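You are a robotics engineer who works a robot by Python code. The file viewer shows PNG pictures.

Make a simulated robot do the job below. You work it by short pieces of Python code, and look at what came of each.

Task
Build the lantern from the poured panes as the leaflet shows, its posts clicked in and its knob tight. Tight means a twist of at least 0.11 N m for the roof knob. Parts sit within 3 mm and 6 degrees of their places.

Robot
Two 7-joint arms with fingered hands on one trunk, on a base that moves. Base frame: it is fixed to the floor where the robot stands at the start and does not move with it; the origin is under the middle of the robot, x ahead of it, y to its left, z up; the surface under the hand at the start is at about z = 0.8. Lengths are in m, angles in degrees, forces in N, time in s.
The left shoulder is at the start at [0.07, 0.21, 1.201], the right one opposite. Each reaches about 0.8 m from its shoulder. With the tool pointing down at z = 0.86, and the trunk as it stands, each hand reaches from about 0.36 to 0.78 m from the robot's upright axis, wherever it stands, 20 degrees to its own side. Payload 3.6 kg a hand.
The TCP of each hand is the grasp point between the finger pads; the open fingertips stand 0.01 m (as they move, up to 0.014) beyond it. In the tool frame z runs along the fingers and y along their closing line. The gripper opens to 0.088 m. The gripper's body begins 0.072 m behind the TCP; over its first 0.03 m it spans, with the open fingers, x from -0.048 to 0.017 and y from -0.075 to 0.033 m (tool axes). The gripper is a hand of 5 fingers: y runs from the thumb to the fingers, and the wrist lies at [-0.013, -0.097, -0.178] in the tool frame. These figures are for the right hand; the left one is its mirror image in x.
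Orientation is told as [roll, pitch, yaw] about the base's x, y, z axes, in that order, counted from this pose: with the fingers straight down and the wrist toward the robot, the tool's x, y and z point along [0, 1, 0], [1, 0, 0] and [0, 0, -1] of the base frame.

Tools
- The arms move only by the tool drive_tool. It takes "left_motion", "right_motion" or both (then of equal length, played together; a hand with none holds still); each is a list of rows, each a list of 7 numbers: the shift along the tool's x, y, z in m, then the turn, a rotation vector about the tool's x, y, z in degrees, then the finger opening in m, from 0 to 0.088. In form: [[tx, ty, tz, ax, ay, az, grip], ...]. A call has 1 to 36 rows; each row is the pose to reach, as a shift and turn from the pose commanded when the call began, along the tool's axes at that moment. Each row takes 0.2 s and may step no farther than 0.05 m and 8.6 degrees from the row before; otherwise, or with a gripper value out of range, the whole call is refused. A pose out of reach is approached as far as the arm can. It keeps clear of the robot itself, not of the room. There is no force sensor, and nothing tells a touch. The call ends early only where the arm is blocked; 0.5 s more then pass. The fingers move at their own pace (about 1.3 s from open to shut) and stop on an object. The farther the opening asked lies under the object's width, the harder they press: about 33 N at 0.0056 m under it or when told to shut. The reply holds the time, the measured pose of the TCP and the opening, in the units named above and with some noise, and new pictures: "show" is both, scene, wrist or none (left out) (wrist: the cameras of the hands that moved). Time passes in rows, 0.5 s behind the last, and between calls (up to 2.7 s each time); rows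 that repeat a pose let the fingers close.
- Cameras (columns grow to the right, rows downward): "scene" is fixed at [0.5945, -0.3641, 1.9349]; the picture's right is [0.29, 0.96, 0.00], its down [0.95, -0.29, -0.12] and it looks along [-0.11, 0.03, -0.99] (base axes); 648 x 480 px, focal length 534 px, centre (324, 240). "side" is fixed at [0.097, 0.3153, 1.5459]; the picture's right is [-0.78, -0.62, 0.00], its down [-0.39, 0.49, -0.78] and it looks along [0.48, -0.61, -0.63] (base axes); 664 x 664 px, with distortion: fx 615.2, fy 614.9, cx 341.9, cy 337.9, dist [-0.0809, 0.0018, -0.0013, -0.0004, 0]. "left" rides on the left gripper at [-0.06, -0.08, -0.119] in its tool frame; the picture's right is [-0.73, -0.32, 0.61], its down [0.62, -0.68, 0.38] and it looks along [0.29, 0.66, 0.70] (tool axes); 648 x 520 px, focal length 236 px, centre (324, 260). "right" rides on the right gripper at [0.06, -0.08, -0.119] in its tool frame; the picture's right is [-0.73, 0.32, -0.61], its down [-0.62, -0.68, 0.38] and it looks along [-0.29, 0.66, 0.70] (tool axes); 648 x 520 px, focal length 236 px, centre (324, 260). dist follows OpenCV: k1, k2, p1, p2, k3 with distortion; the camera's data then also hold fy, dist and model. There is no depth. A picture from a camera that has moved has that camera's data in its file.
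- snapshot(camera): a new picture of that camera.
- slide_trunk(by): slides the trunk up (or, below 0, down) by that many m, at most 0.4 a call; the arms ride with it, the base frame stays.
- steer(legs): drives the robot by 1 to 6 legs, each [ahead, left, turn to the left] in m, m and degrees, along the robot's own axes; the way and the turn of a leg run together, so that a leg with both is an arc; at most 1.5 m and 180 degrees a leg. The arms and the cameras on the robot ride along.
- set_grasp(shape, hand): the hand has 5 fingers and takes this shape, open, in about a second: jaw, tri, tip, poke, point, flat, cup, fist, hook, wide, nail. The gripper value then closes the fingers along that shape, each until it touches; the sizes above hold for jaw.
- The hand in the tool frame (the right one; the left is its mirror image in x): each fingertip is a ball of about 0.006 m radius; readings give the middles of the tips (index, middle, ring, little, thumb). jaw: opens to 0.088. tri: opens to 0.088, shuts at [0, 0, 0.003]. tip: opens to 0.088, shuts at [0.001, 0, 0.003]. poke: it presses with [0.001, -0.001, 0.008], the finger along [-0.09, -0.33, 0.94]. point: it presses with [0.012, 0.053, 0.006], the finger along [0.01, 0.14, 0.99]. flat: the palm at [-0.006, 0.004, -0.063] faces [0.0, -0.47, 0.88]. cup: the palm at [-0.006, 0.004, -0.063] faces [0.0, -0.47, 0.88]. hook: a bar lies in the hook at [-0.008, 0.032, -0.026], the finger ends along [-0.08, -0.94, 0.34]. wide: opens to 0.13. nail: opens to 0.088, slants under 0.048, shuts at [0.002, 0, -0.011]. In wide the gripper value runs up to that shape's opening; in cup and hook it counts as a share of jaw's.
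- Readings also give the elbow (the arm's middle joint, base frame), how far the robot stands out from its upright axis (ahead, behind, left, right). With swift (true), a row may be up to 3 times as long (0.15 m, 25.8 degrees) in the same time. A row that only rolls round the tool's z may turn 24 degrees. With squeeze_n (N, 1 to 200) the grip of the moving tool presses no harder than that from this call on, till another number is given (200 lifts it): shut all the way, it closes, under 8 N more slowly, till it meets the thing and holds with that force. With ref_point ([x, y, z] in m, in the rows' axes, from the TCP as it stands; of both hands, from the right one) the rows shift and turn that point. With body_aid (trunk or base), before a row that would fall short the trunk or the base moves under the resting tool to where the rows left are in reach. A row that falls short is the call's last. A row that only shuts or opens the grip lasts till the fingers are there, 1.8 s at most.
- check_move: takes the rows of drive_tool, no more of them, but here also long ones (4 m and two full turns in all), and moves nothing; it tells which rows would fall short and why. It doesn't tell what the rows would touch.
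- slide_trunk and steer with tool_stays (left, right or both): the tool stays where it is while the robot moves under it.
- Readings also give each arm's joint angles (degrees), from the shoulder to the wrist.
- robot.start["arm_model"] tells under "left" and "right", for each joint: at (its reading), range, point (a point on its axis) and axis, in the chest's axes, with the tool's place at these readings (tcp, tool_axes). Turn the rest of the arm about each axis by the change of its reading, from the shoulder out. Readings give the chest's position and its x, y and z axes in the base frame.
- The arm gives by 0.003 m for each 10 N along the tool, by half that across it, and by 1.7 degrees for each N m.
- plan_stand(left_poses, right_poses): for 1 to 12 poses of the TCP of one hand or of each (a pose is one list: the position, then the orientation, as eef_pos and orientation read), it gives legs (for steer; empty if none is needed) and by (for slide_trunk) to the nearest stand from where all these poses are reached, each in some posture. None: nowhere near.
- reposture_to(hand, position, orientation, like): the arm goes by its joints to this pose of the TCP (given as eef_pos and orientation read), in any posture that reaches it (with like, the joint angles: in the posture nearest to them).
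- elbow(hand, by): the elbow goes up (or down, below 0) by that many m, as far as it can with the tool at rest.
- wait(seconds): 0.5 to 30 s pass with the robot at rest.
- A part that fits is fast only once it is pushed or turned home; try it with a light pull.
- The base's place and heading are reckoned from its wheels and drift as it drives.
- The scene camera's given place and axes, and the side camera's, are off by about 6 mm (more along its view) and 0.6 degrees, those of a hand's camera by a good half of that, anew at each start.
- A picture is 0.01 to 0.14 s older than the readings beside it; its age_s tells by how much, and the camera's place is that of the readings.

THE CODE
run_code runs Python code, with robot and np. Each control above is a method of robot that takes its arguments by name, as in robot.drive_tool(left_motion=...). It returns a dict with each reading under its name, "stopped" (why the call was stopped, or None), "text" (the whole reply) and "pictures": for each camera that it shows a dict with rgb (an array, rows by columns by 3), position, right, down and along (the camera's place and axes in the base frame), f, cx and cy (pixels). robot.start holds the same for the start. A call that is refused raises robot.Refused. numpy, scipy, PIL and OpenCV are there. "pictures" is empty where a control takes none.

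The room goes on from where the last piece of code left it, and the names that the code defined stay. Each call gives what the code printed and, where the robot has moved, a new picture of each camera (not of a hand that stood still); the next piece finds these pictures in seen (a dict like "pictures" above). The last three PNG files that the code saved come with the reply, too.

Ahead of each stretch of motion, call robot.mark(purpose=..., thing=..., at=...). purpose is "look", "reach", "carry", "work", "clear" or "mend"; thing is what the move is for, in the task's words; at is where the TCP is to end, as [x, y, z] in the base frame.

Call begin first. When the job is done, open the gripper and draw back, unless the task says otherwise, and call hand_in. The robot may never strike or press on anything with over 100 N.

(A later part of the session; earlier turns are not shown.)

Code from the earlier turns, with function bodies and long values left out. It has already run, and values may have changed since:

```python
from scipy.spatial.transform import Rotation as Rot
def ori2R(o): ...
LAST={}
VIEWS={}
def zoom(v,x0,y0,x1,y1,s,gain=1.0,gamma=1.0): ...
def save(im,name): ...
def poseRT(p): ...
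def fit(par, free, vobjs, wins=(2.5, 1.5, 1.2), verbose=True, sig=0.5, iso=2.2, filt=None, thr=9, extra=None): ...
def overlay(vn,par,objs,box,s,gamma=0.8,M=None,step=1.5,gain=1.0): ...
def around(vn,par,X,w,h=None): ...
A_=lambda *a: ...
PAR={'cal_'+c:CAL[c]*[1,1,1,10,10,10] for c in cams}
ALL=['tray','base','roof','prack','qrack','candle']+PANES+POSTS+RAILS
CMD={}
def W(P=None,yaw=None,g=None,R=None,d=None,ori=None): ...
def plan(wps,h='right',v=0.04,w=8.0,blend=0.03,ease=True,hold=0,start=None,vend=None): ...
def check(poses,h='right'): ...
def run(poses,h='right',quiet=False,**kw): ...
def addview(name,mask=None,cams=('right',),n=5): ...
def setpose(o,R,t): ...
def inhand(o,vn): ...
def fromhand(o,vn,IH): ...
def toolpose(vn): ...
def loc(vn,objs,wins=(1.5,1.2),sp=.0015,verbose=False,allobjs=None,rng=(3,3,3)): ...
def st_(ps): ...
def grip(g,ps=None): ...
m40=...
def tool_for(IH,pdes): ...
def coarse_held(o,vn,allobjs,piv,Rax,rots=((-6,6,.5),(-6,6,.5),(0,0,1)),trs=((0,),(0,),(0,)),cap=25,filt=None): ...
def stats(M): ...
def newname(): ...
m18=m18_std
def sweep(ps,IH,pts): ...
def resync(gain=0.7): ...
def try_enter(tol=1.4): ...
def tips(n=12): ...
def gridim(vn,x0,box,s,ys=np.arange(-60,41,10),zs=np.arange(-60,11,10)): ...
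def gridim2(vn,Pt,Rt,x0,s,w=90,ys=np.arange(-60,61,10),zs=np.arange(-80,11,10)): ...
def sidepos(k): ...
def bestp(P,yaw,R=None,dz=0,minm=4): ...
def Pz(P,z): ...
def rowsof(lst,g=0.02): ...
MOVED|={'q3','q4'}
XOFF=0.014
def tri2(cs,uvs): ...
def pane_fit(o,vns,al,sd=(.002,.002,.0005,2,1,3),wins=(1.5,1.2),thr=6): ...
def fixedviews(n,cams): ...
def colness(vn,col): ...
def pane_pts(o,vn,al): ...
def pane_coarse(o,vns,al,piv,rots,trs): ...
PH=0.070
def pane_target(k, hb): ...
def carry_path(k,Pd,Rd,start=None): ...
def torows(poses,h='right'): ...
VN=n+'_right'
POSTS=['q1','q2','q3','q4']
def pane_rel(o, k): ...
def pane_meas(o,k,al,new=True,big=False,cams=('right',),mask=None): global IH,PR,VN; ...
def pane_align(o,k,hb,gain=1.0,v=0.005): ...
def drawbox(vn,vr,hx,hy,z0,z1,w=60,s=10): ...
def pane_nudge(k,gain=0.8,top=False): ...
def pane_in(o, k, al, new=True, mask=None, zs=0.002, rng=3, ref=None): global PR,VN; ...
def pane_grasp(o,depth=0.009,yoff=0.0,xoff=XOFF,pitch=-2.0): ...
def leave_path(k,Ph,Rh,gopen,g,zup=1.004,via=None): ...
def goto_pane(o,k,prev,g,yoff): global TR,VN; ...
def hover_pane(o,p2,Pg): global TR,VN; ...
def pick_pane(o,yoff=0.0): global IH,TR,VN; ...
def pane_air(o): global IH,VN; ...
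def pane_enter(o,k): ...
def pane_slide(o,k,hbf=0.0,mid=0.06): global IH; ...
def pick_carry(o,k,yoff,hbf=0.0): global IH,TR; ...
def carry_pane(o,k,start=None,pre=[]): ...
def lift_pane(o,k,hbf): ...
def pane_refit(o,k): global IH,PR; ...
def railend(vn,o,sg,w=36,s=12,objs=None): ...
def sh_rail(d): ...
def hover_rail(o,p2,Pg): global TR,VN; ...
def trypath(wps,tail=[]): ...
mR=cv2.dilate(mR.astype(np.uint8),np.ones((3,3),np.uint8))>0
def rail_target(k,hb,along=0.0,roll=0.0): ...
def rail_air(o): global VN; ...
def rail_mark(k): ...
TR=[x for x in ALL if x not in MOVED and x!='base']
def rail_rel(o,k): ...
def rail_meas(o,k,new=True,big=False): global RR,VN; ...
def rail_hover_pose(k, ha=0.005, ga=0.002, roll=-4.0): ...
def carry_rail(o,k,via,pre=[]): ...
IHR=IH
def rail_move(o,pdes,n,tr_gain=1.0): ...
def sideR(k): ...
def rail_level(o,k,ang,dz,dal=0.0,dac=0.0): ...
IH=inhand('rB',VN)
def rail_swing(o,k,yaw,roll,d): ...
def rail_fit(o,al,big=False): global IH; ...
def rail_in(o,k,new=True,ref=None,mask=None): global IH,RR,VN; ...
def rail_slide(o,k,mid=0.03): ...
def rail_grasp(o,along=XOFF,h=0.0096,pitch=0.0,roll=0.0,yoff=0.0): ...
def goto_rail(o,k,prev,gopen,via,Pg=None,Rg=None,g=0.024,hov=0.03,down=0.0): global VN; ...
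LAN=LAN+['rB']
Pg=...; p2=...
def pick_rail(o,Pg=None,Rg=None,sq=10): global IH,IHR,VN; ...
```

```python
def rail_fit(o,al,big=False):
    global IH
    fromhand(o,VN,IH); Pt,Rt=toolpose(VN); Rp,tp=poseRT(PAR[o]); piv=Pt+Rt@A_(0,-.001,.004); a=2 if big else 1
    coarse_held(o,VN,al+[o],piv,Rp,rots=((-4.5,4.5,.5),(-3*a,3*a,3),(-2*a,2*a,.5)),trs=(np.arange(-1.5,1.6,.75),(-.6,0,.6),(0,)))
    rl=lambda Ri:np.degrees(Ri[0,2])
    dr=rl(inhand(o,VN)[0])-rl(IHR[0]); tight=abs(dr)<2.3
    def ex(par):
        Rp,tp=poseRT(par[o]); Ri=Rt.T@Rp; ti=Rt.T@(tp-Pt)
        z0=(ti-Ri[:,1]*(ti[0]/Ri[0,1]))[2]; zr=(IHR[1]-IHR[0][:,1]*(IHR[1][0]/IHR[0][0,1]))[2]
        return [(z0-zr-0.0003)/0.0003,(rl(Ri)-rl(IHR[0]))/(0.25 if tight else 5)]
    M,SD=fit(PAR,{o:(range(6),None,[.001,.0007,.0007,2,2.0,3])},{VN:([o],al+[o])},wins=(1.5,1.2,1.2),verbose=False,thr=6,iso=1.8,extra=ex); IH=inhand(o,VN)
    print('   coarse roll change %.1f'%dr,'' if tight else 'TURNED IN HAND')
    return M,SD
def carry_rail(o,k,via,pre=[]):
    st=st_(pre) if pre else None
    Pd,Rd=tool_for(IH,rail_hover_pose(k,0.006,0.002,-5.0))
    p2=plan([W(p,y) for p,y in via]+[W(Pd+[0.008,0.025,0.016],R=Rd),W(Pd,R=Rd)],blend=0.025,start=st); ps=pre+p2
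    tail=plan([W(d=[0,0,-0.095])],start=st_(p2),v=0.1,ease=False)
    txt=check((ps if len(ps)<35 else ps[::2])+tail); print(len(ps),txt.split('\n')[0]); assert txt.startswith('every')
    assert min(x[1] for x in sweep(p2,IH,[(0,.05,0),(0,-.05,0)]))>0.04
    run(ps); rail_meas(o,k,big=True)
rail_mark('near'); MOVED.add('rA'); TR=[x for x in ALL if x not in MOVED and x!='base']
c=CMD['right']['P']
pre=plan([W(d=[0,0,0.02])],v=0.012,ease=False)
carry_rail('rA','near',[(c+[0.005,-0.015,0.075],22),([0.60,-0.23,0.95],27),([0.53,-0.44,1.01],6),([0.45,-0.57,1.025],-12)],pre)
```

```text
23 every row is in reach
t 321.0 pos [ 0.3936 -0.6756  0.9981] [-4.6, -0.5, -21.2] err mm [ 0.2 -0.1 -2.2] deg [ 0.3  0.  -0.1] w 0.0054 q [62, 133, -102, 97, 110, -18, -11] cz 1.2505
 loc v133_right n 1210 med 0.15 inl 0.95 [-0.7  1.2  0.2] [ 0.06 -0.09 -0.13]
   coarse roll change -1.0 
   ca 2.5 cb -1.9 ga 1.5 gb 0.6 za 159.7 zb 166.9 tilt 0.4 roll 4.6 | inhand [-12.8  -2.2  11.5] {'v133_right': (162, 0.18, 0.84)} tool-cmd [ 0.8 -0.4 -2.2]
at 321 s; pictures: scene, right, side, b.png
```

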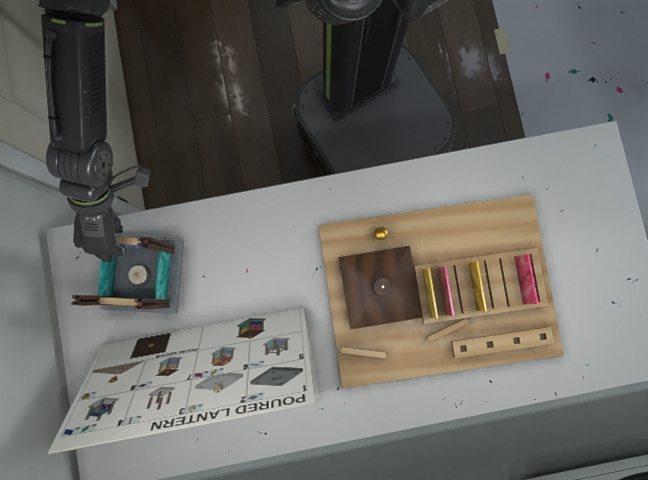

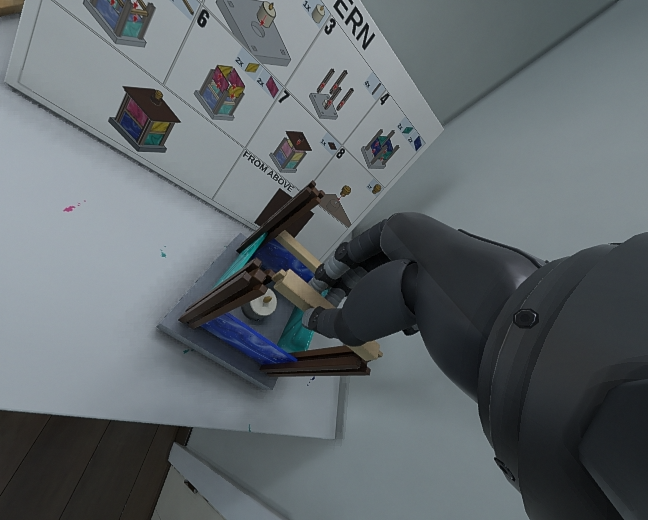

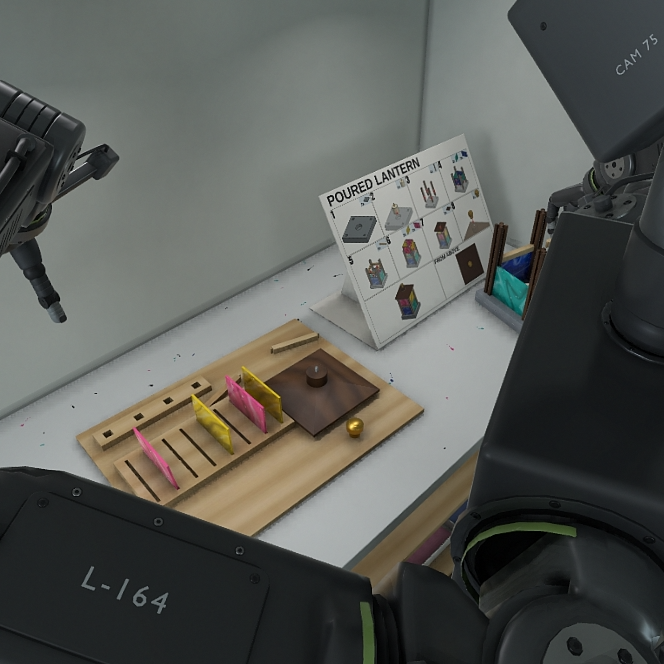

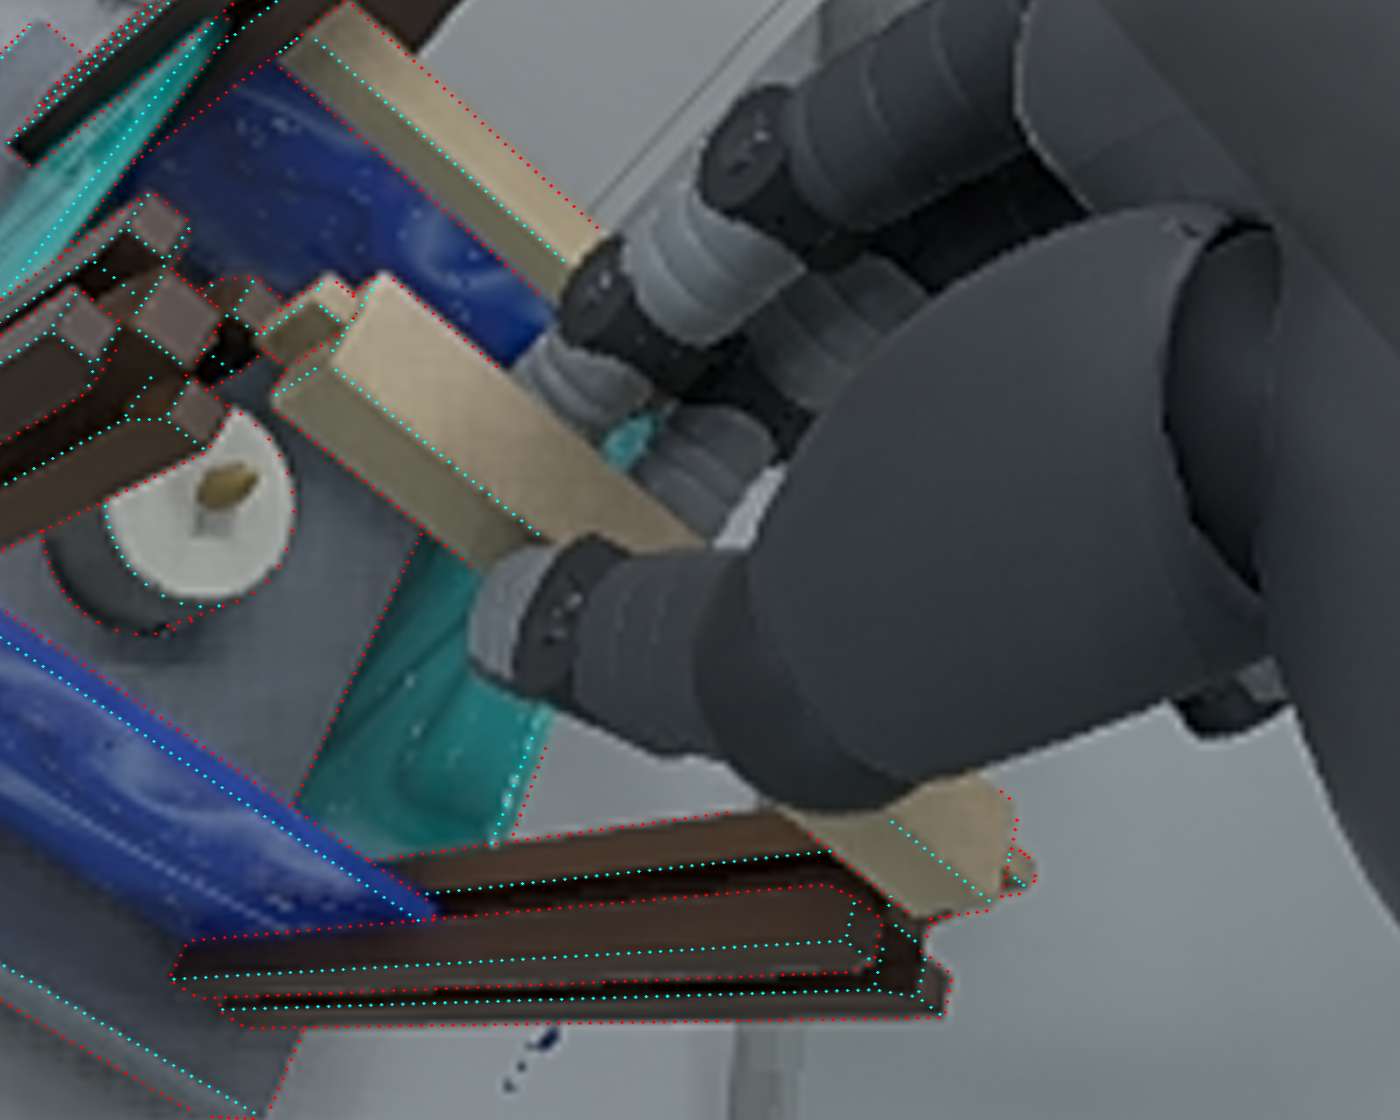

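```python
def rail_enterA(o,k):
    w1=rail_move(o,rail_hover_pose(k,0.002,0.0017,-5.0),1)
    ps=plan([w1],v=0.003,w=1.5,ease=False); ps+=plan([W(d=[0,0,-0.0058])],v=0.002,ease=False,start=st_(ps))
    run(ps); rail_meas(o,k)
rail_enterA('rA','near')
```

```text
t 322.3 pos [ 0.3918 -0.677   0.9916] [-5.0, -0.5, -18.5] err mm [-0.6 -1.8 -1.4] deg [ 0.3  0.1 -0.2] w 0.0057 q [67, 133, -104, 96, 111, -20, -17] cz 1.2506
 loc v134_right n 1226 med 0.15 inl 0.93 [ 0.2 -0.4  0.8] [ 0.02 -0.08 -0.08]
   coarse roll change -4.1 TURNED IN HAND
   ca -1.8 cb 2.6 ga 2.9 gb -1.1 za 155.5 zb 156.4 tilt 1.5 roll 0.6 | inhand [-12.7  -0.8  12.4] {'v134_right': (148, 0.18, 0.99)} tool-cmd [-0.5 -1.4 -1.5]
at 322 s; pictures: scene, right, side, b.png
```

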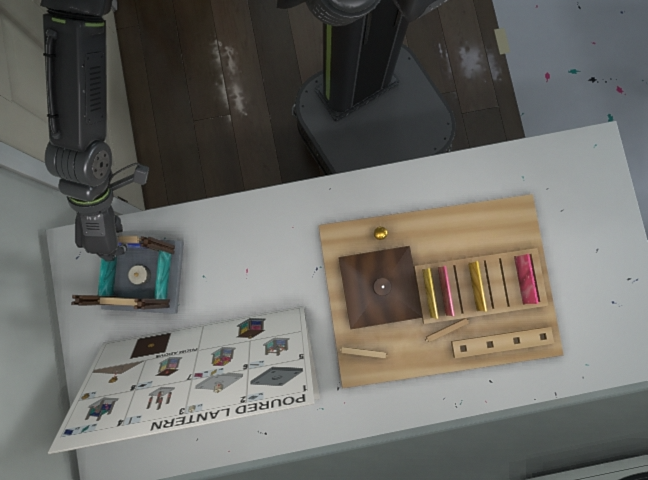

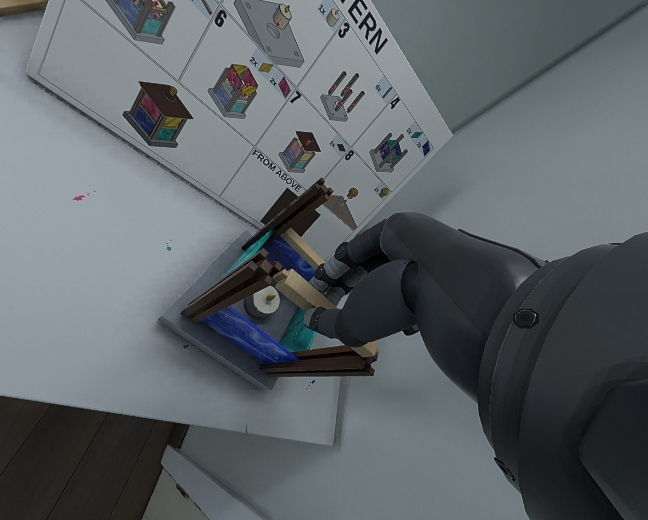

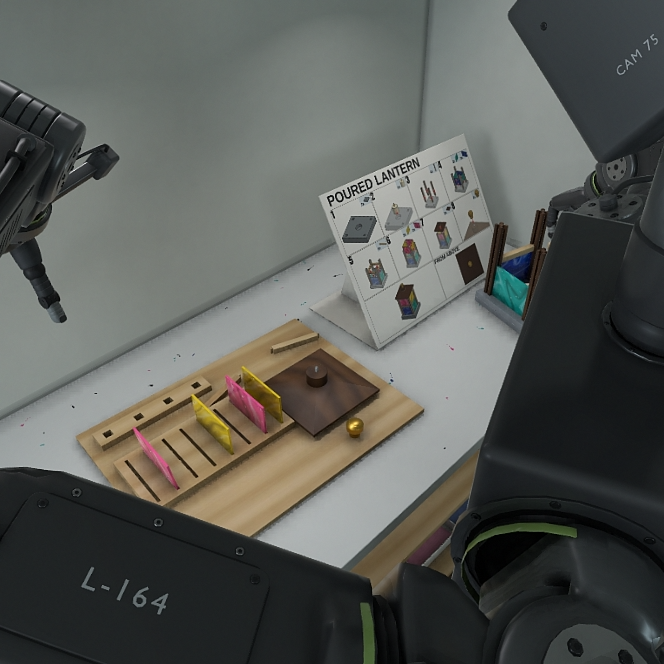

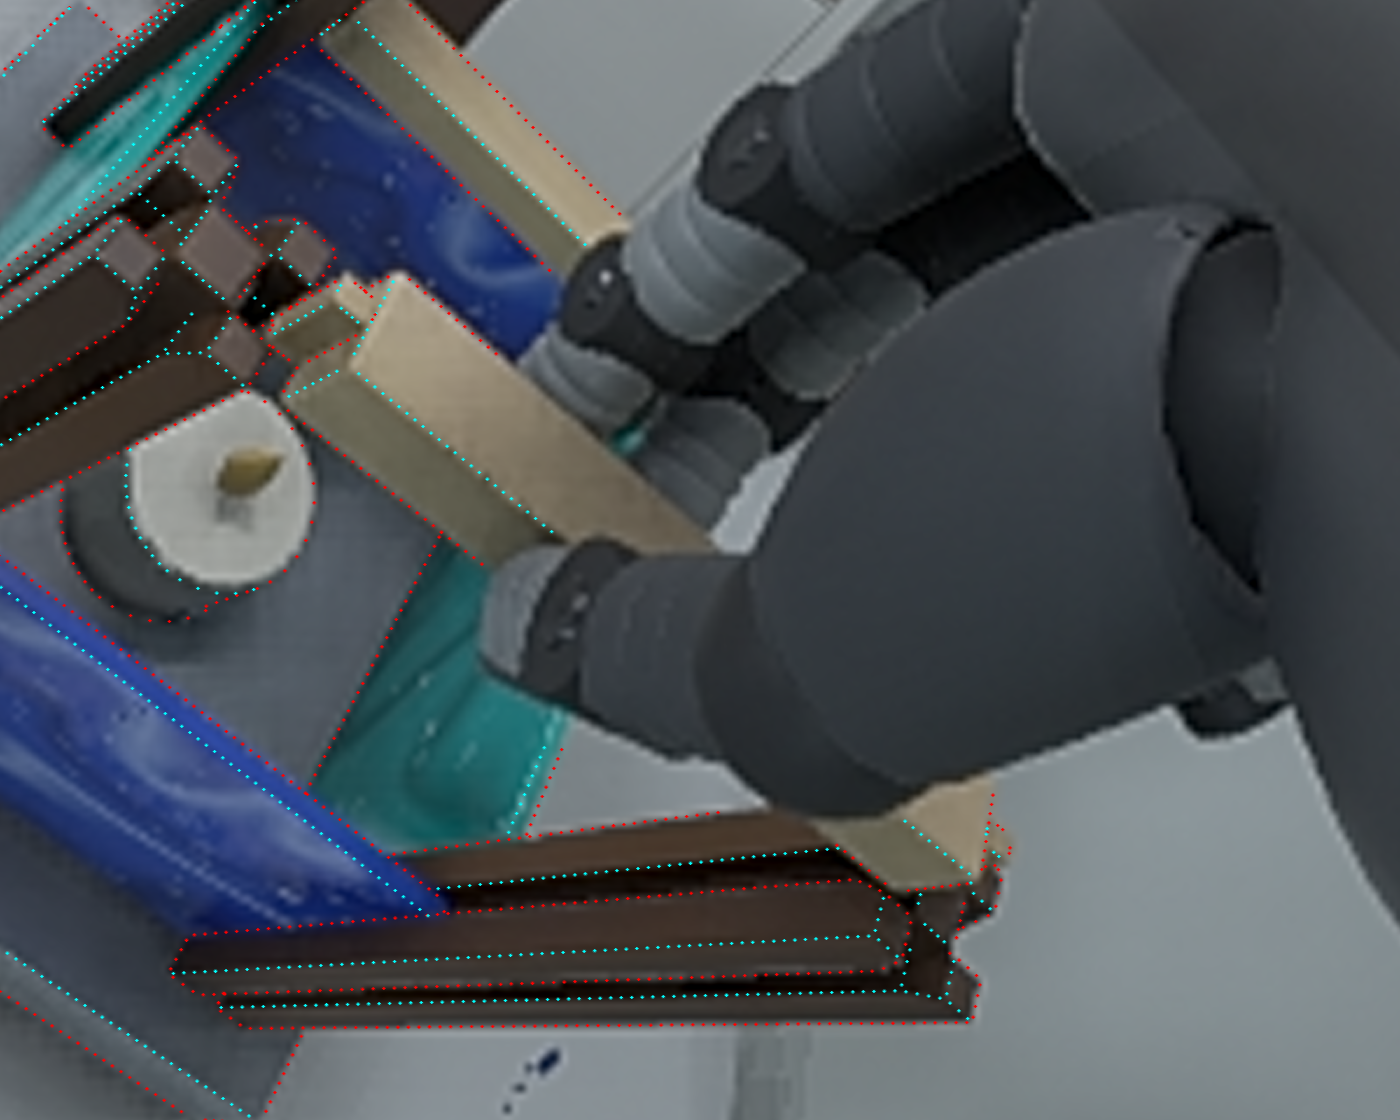

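```python
IHR=IH
def rail_adj(o,k,yaw=0,roll=0,d=(0,0,0),piv=0.0,base=None):
    Rp,tp=poseRT(PAR[o]); A0=tp+Rp@A_(0,piv,0.004); Rs=sideR(k); D=Rot.from_rotvec(Rs@np.radians([roll,0,yaw])).as_matrix(); c=CMD['right']
    return W(D@(c['P']-A0)+A0+Rs@A_(*d)*1e-3,R=D@c['R'])
yw=-np.degrees((RR['cb']-RR['ca'])/90.4); mid=-(RR['ca']+RR['cb'])/2
print(yw,mid)
w1=rail_adj('rA','near',yw,0,(mid,1.2,0.6)); w2=rail_adj('rA','near',yw,-2.6,(mid,1.6,0.6-2.05))
run(plan([w1,w2],v=0.002,w=1.0,ease=False,blend=0)); rail_meas('rA','near')
```

```text
-2.7624615342715235 -0.3880602086863333
t 324.2 pos [ 0.3926 -0.6748  0.9911] [-7.7, -1.0, -21.4] err mm [-0.8 -1.3  0.2] deg [ 0.  -0.3 -0.4] w 0.0051 q [53, 131, -102, 99, 105, -10, -2] cz 1.2502
 loc v135_right n 1296 med 0.14 inl 0.94 [-1.1  0.9 -0.5] [ 0.19 -0.14 -0.05]
   coarse roll change -0.9 
   ca 0.1 cb 2.1 ga 2.2 gb -0.4 za 152.5 zb 157.1 tilt 2.5 roll 3.0 | inhand [-13.3   0.3  12.9] {'v135_right': (123, 0.18, 0.79)} tool-cmd [-0.7 -1.4 -0.8]
at 324 s; pictures: scene, side, b.png
```

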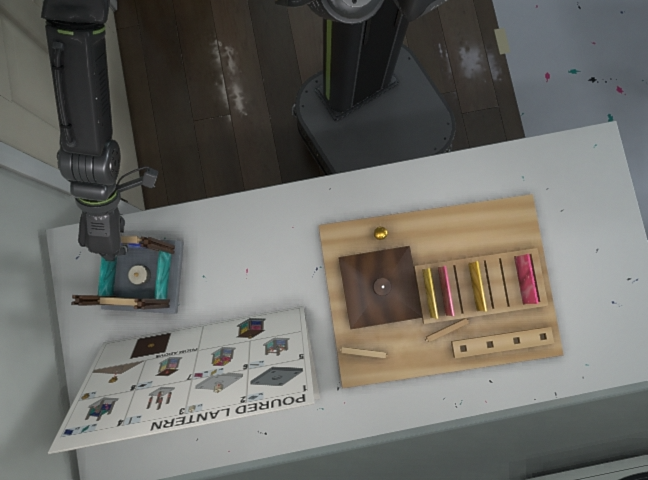

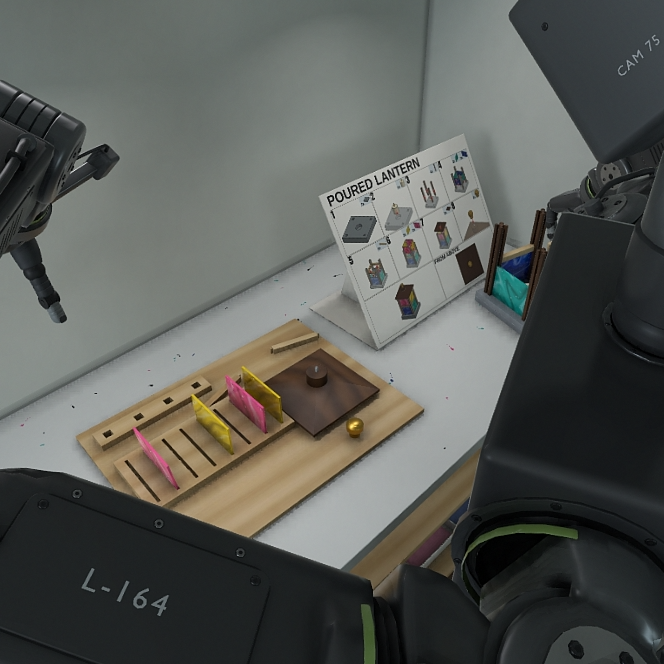

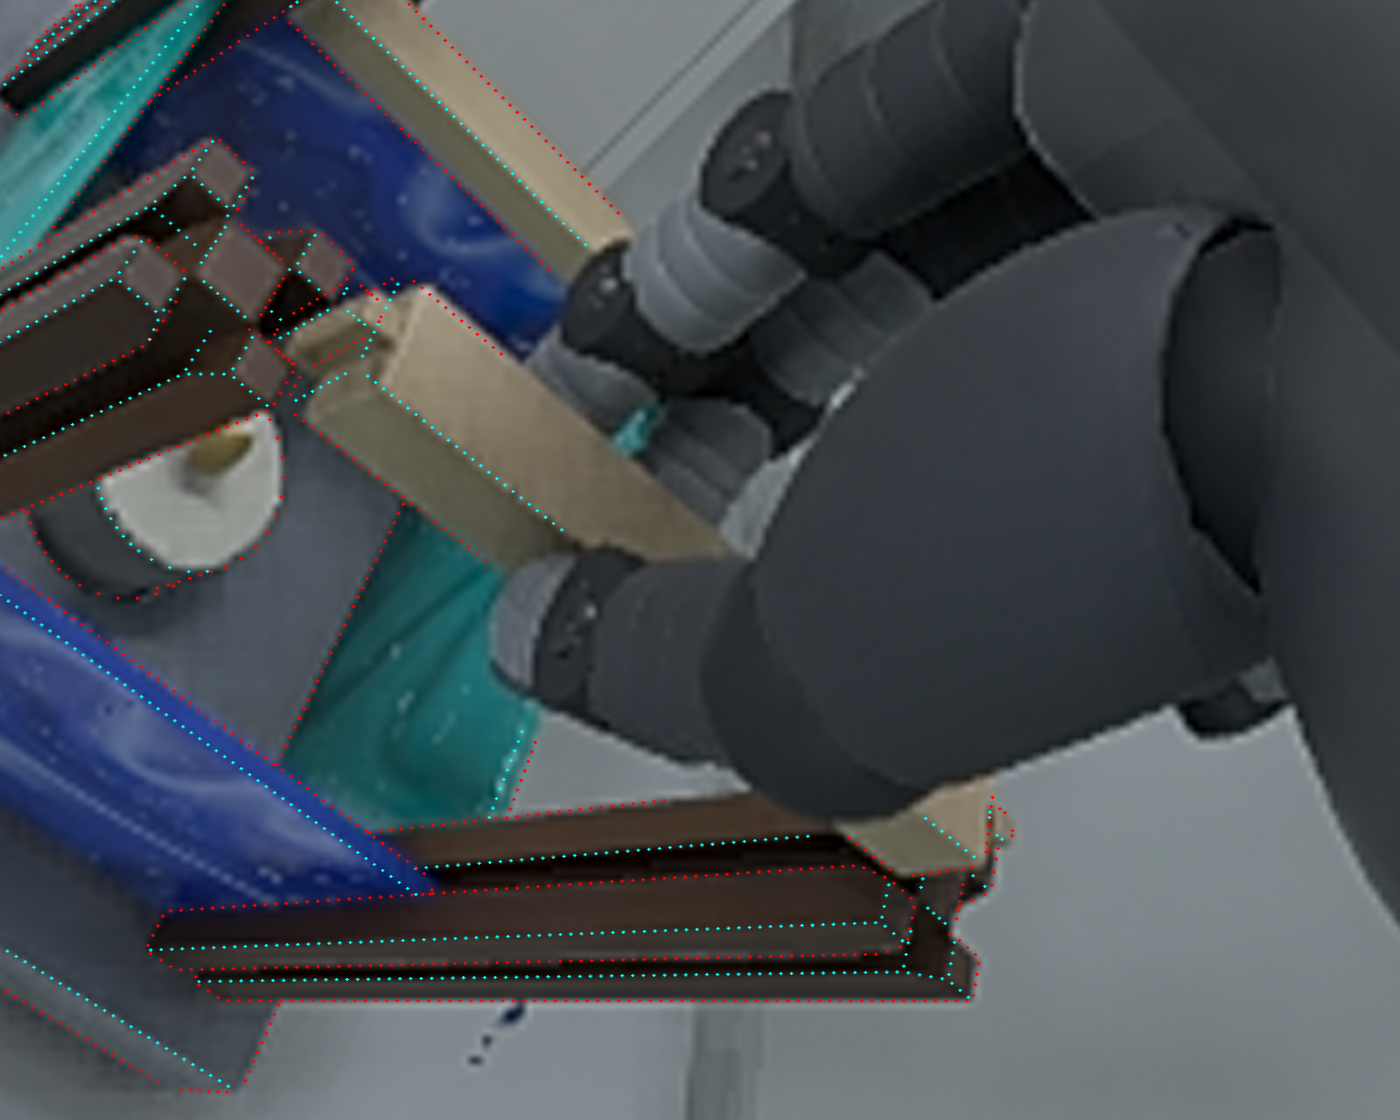

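```python
import inspect
n=newname(); addview(n,mR,('right','scene','side'),n=8); VN=n+'_right'; vs=fixedviews(n,['scene','side'])
print(n,vs)
IHR=IH
rail_meas('rA','near',new=False)
save(zoom(VIEWS[VN],235,230,435,390,7),'a.png')
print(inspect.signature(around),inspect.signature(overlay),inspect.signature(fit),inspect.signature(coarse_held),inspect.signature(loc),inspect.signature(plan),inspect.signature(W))
```

```text
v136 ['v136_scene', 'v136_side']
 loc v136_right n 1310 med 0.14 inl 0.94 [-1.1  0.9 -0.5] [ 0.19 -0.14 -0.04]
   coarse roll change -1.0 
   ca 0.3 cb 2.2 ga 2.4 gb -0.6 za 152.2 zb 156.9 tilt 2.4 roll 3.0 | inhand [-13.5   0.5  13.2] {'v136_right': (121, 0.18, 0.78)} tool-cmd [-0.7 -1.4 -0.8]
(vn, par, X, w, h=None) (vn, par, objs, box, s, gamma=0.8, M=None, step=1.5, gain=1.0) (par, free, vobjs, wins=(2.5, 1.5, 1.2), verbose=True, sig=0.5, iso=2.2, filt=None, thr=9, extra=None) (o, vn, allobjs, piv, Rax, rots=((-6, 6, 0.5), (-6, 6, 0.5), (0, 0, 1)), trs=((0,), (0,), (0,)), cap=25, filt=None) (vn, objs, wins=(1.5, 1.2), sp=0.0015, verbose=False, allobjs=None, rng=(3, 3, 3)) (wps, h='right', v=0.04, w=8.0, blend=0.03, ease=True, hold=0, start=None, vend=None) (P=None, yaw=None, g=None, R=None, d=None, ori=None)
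at 324 s; pictures: b.png, a.png
```

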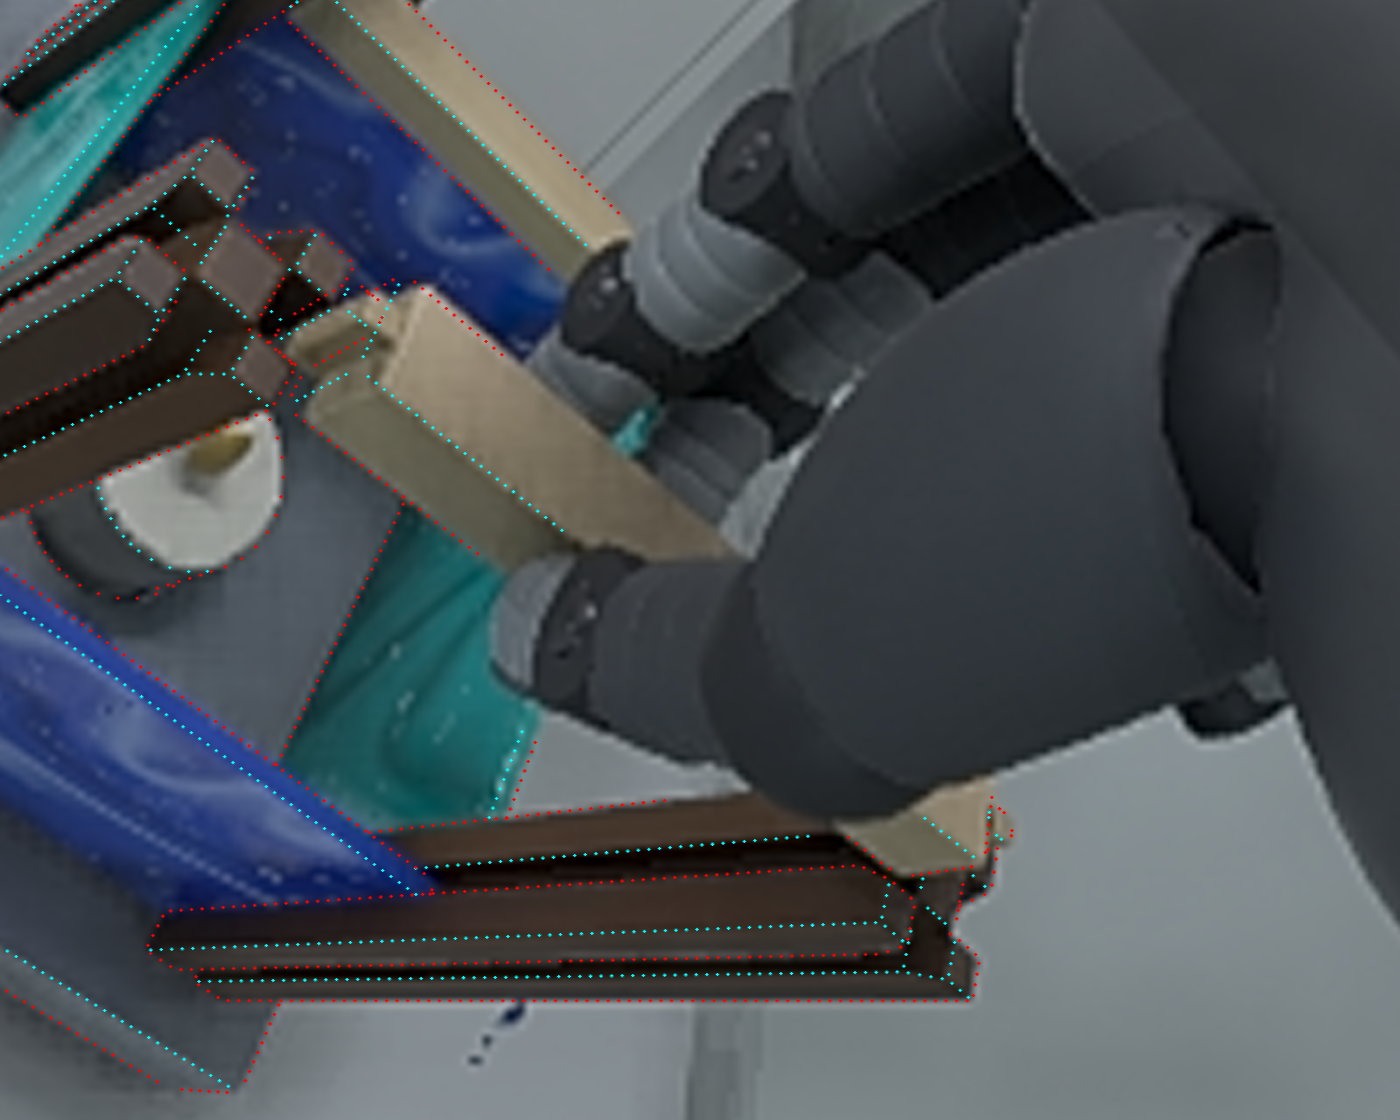

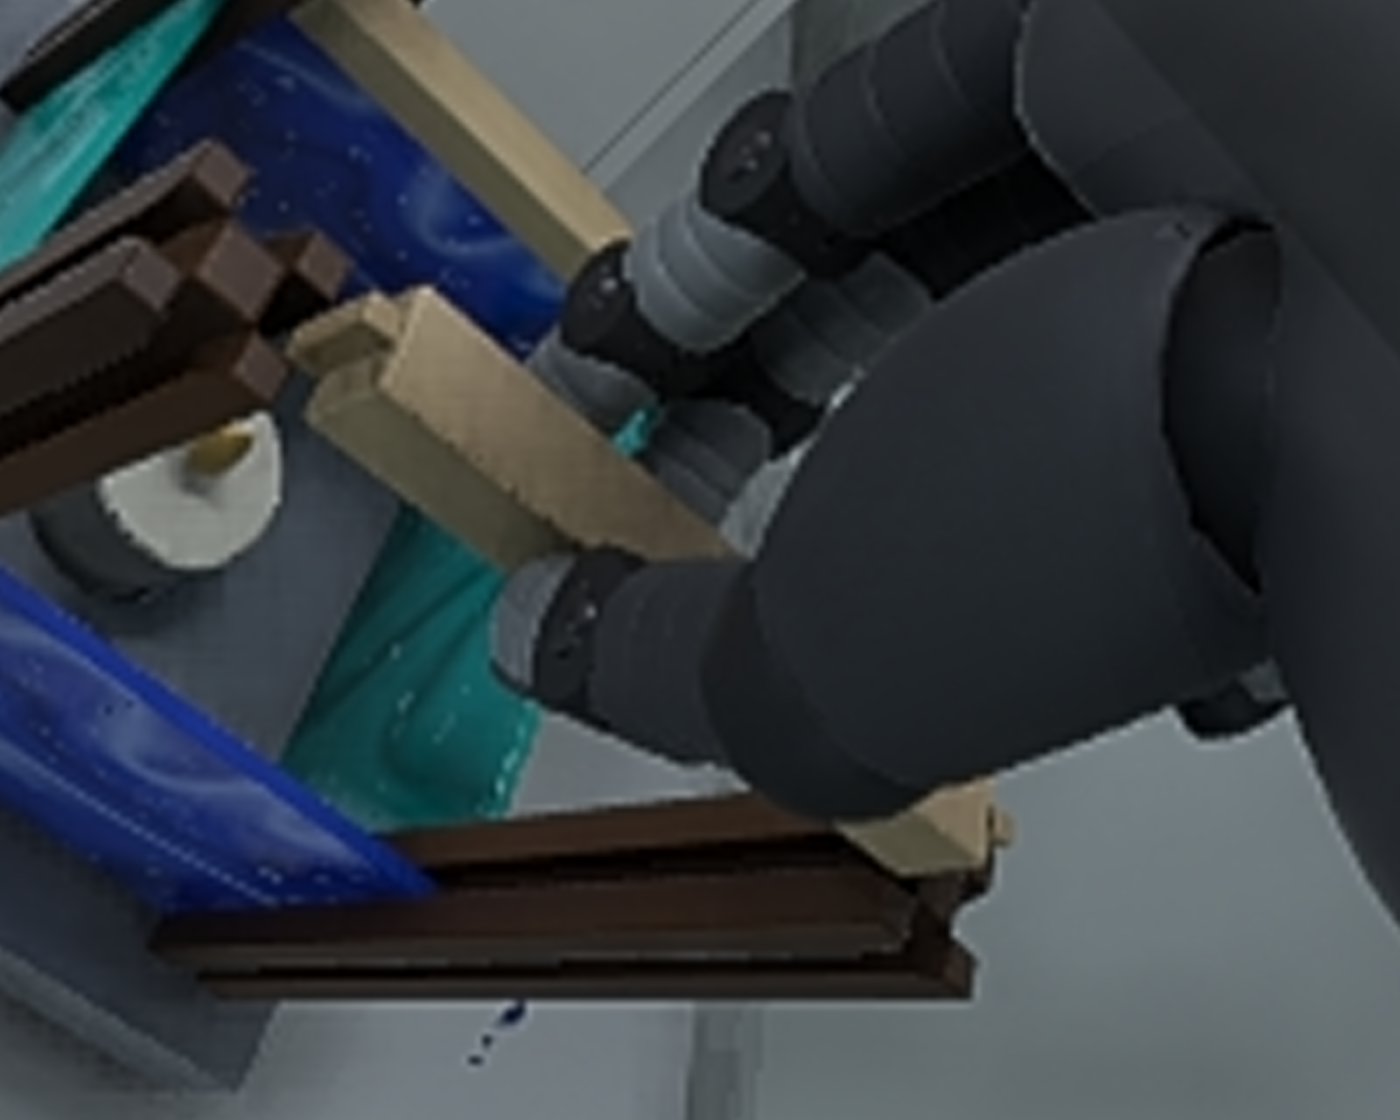

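```python
o='rA';k='near'
Rp,tp=poseRT(PAR[o]); Pt,Rt=toolpose(VN)
p0=PAR[o].copy()
for dy,dz in [(0,0),(-1.5,0),(-1.5,1),(0,1.5),(-2.5,0)]:
    PAR[o]=p0.copy(); PAR[o][:3]+=sideR(k)@A_(0,dy,dz)*1e-3
    M,SD=fit(PAR,{o:(range(6),None,[.002,.002,.002,3,3,4])},{VN:([o],LAN+[o])},wins=(2,1.5,1.2,1.2),verbose=False,thr=5,iso=1.5)
    RR=rail_rel(o,k); print(dy,dz,' '.join('%s %.1f'%kv for kv in RR.items()),stats(M),np.round(SD[o]*[1e3,1e3,1e3,1,1,1],2) if isinstance(SD,dict) else '')
save(overlay(VN,PAR,LAN+[o],(235,230,435,390),7),'b.png')
X=PAR[o][:3]
bs=around(vs[0],PAR,X,45,35); bd=around(vs[1],PAR,X,45,35); print(bs,bd)
for v_ in vs: loc(v_,['base']+POSTS,allobjs=LAN+[o])
save(np.hstack([overlay(vs[0],PAR,LAN+[o],bs,9),zoom(VIEWS[vs[0]],*bs,9,gamma=0.8)]),'a.png')
save(np.hstack([overlay(vs[1],PAR,LAN+[o],bd,9),zoom(VIEWS[vs[1]],*bd,9,gamma=0.8)]),'c.png')
```

```text
0 0 ca -1.4 cb 1.7 ga 1.2 gb 0.6 za 155.0 zb 157.6 tilt 2.1 roll 1.7 {'v136_right': (130, 0.21, 0.82)} [0.28 0.64 0.72 0.36 0.51 0.67]
-1.5 0 ca -1.9 cb 2.5 ga 2.5 gb -0.7 za 155.9 zb 156.4 tilt 2.3 roll 0.4 {'v136_right': (152, 0.19, 0.91)} [0.22 0.51 0.55 0.26 0.35 0.68]
-1.5 1 ca -2.0 cb 2.5 ga 2.4 gb -0.6 za 156.1 zb 156.5 tilt 2.2 roll 0.4 {'v136_right': (152, 0.19, 0.92)} [0.22 0.49 0.53 0.25 0.34 0.68]
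0 1.5 ca -1.9 cb 1.5 ga 0.8 gb 1.0 za 155.8 zb 157.9 tilt 1.9 roll 1.4 {'v136_right': (127, 0.16, 0.87)} [0.25 0.57 0.63 0.31 0.44 0.64]
-2.5 0 ca -1.5 cb 2.7 ga 2.9 gb -1.1 za 155.2 zb 156.1 tilt 2.5 roll 0.7 {'v136_right': (150, 0.22, 0.9)} [0.24 0.57 0.62 0.28 0.39 0.7 ]
(91, 222, 136, 257) (543, 225, 588, 260)
 loc v136_scene n 472 med 0.17 inl 0.87 [ 0.7 -0.5  0. ] [ 0.01 -0.04 -0.07]
 loc v136_side n 597 med 0.16 inl 0.86 [ 1.1  0.2 -0.8] [-0.02 -0.04 -0.09]
at 324 s; pictures: b.png, a.png, c.png
```

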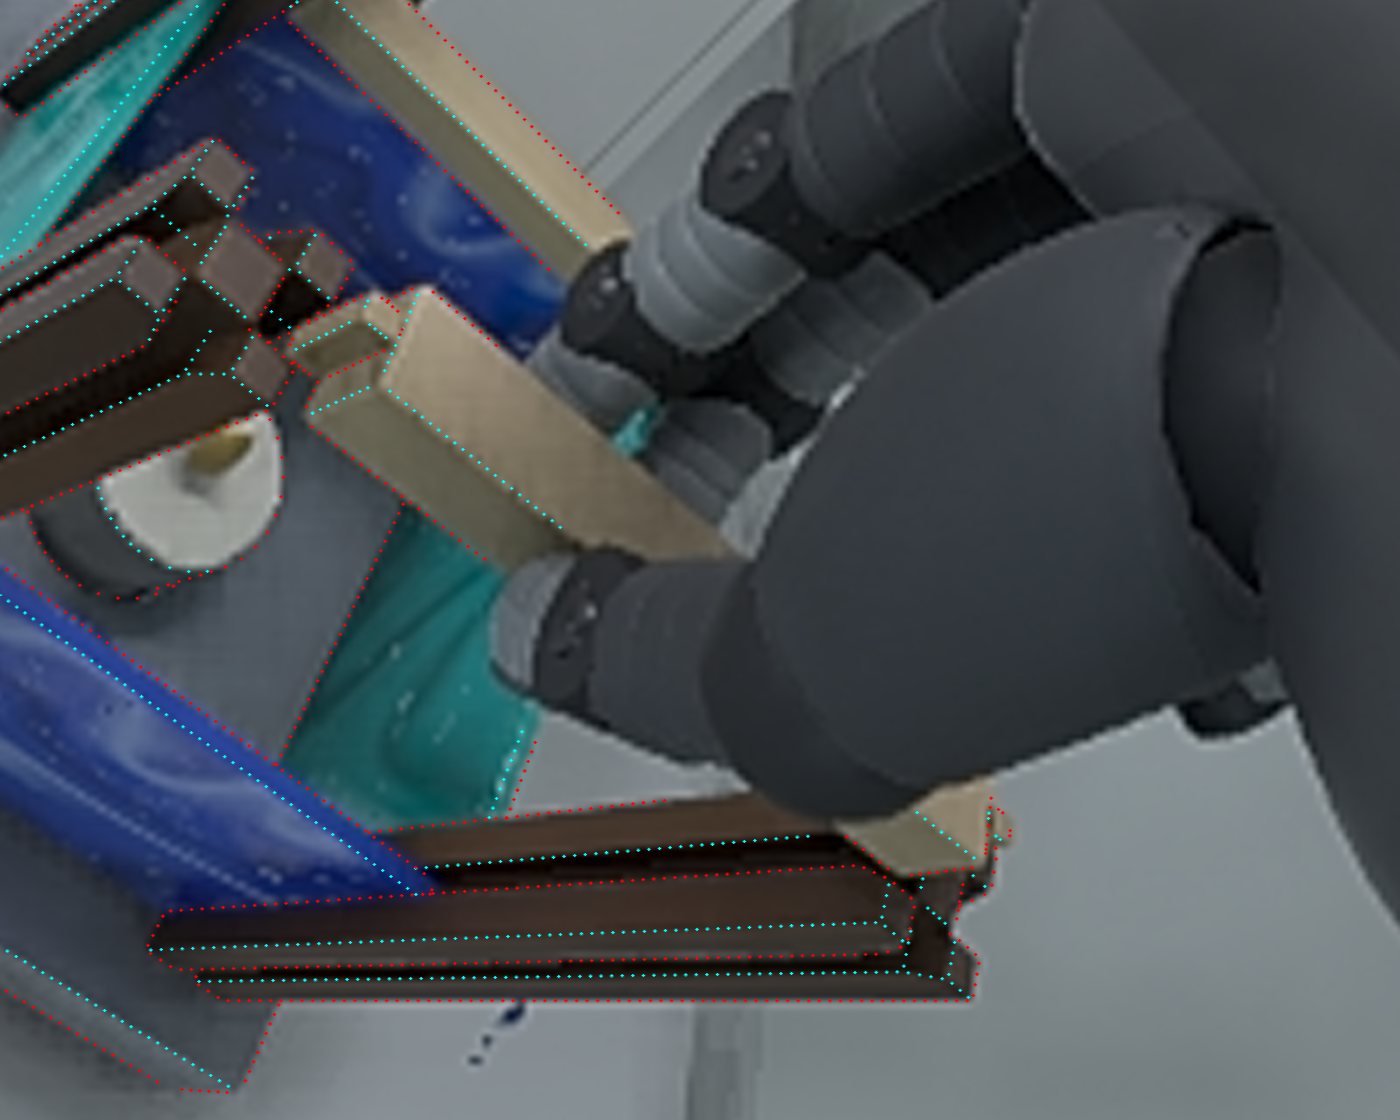

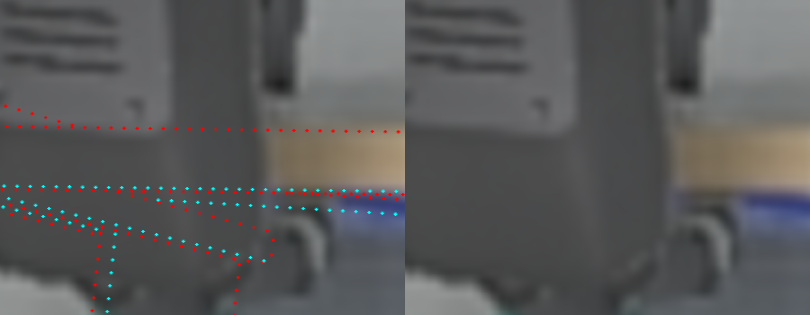

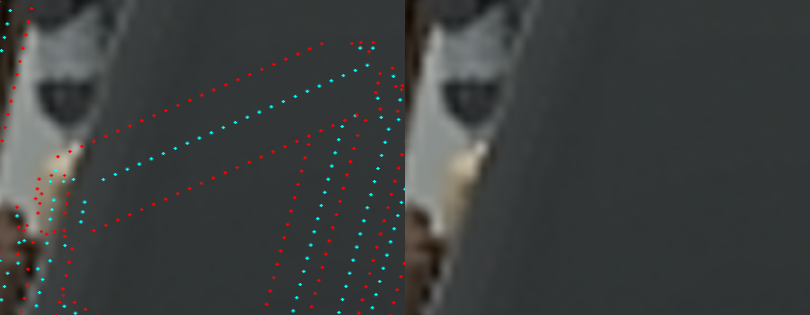

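```python
def score(M,vn):
    s=stats(M)[vn]; return s[0]*s[2]*(1-s[1])
def rail_multi(o,k,al,starts=None,pin=None,verbose=True):
    global IH,RR
    p0=PAR[o].copy(); res=[]; Pt,Rt=toolpose(VN); Rp0,tp0=poseRT(p0); piv=Pt+Rt@A_(0,0,.004)
    def ex(par):
        Rp,tp=poseRT(par[o]); x=Rt.T@(tp+Rp@pin[0]-Pt)
        return list((x-pin[1])/pin[2])
    for dy,dz,yw,rl in (starts or [(0,0,0,0),(-1.2,0,0,0),(1.2,0,0,0),(0,0,1.5,0),(0,0,-1.5,0),(0,0,0,2),(0,0,0,-2),(0,0,1.5,2),(0,0,-1.5,-2),(0,0,1.5,-2),(0,0,-1.5,2)]):
        D=Rot.from_rotvec(Rp0@np.radians([rl,0,yw])).as_matrix(); setpose(o,D@Rp0,D@(tp0-piv)+piv+Rp0@A_(0,dy,dz)*1e-3)
        M,SD=fit(PAR,{o:(range(6),None,[.002,.002,.002,3,3,4])},{VN:([o],al+[o])},wins=(2,1.5,1.2,1.2),verbose=False,thr=5,iso=1.5,extra=ex if pin else None)
        res.append((score(M,VN),PAR[o].copy(),stats(M)[VN],rail_rel(o,k)))
    res.sort(key=lambda r:-r[0])
    if verbose:
        for r in res[:4]: print('    %.0f'%r[0],r[2],' '.join('%s %.1f'%kv for kv in r[3].items()))
    PAR[o]=res[0][1]; RR=res[0][3]; IH=inhand(o,VN); print('   inhand',np.round(IH[1]*1000,1),'yaw %.1f roll %.1f'%(np.degrees(IH[0][1,1]),np.degrees(IH[0][0,2])))
rail_multi('rA','near',LAN)
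# pinch point in the rail frame
print(IH[0].T@(A_(0,0,.004)-IH[1])*1000)
```

```text
117 (151, 0.17, 0.93) ca -2.3 cb 2.4 ga 2.2 gb -0.4 za 156.5 zb 156.6 tilt 2.1 roll 0.1
    115 (151, 0.18, 0.93) ca -2.4 cb 2.4 ga 2.2 gb -0.3 za 156.6 zb 156.6 tilt 2.1 roll 0.1
    115 (151, 0.18, 0.93) ca -2.3 cb 2.4 ga 2.2 gb -0.4 za 156.5 zb 156.6 tilt 2.1 roll 0.2
    115 (151, 0.18, 0.93) ca -2.3 cb 2.4 ga 2.2 gb -0.4 za 156.6 zb 156.6 tilt 2.1 roll 0.1
   inhand [-13.6  -0.7  11.2] yaw -4.1 roll -7.4
[ 1.42   14.3148  5.3594]
at 324 s; pictures: none, as the robot has not moved
```

```python
def rail_look(o,k,pin=None,n=6,starts=None):
    global VN
    nm=newname(); addview(nm,mR,('right',),n=n); VN=nm+'_right'
    fromhand(o,VN,IH); loc(VN,['base']+POSTS,allobjs=LAN+[o]); fromhand(o,VN,IH); rail_multi(o,k,LAN,pin=pin,starts=starts)
    print('   tool-cmd',np.round((toolpose(VN)[0]-CMD['right']['P'])*1000,1))
    save(overlay(VN,PAR,LAN+[o],(235,230,435,390),7),'b.png')
rail_mark('near')
ps=plan([W(d=[0,0,0.0022])],v=0.004,ease=False)
c0=CMD['right']; w1=rail_adj('rA','near',yaw=-1.5,d=(0,1.2,2.2))
ps+=plan([w1],v=0.003,w=2.5,ease=False,start=st_(ps))
run(ps); rail_look('rA','near')
```

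```text
t 325.2 pos [ 0.3943 -0.6737  0.9912] [-7.7, -0.5, -22.7] err mm [ 0.1 -1.2 -1.9] deg [ 0.2  0.1 -0.2] w 0.0046 q [48, 130, -101, 100, 104, -7, 3] cz 1.2508
 loc v137_right n 1286 med 0.16 inl 0.94 [-0.9  1.7 -0.2] [ 0.11 -0.09 -0.07]
    123 (154, 0.15, 0.94) ca 0.8 cb -2.0 ga 0.2 gb 1.6 za 154.6 zb 158.3 tilt 2.1 roll 2.2
    120 (154, 0.15, 0.92) ca 0.7 cb -2.0 ga 0.1 gb 1.7 za 154.7 zb 158.3 tilt 2.0 roll 2.2
    90 (126, 0.16, 0.85) ca 0.4 cb -1.2 ga 1.6 gb 0.1 za 155.1 zb 156.8 tilt 2.1 roll 1.1
    89 (124, 0.16, 0.85) ca 0.4 cb -1.1 ga 1.6 gb 0.1 za 155.2 zb 156.8 tilt 2.1 roll 1.0
   inhand [-12.9  -1.6  11.2] yaw -0.6 roll -5.3
   tool-cmd [-0.5 -1.3 -2.9]
at 325 s; pictures: scene, side, b.png
```

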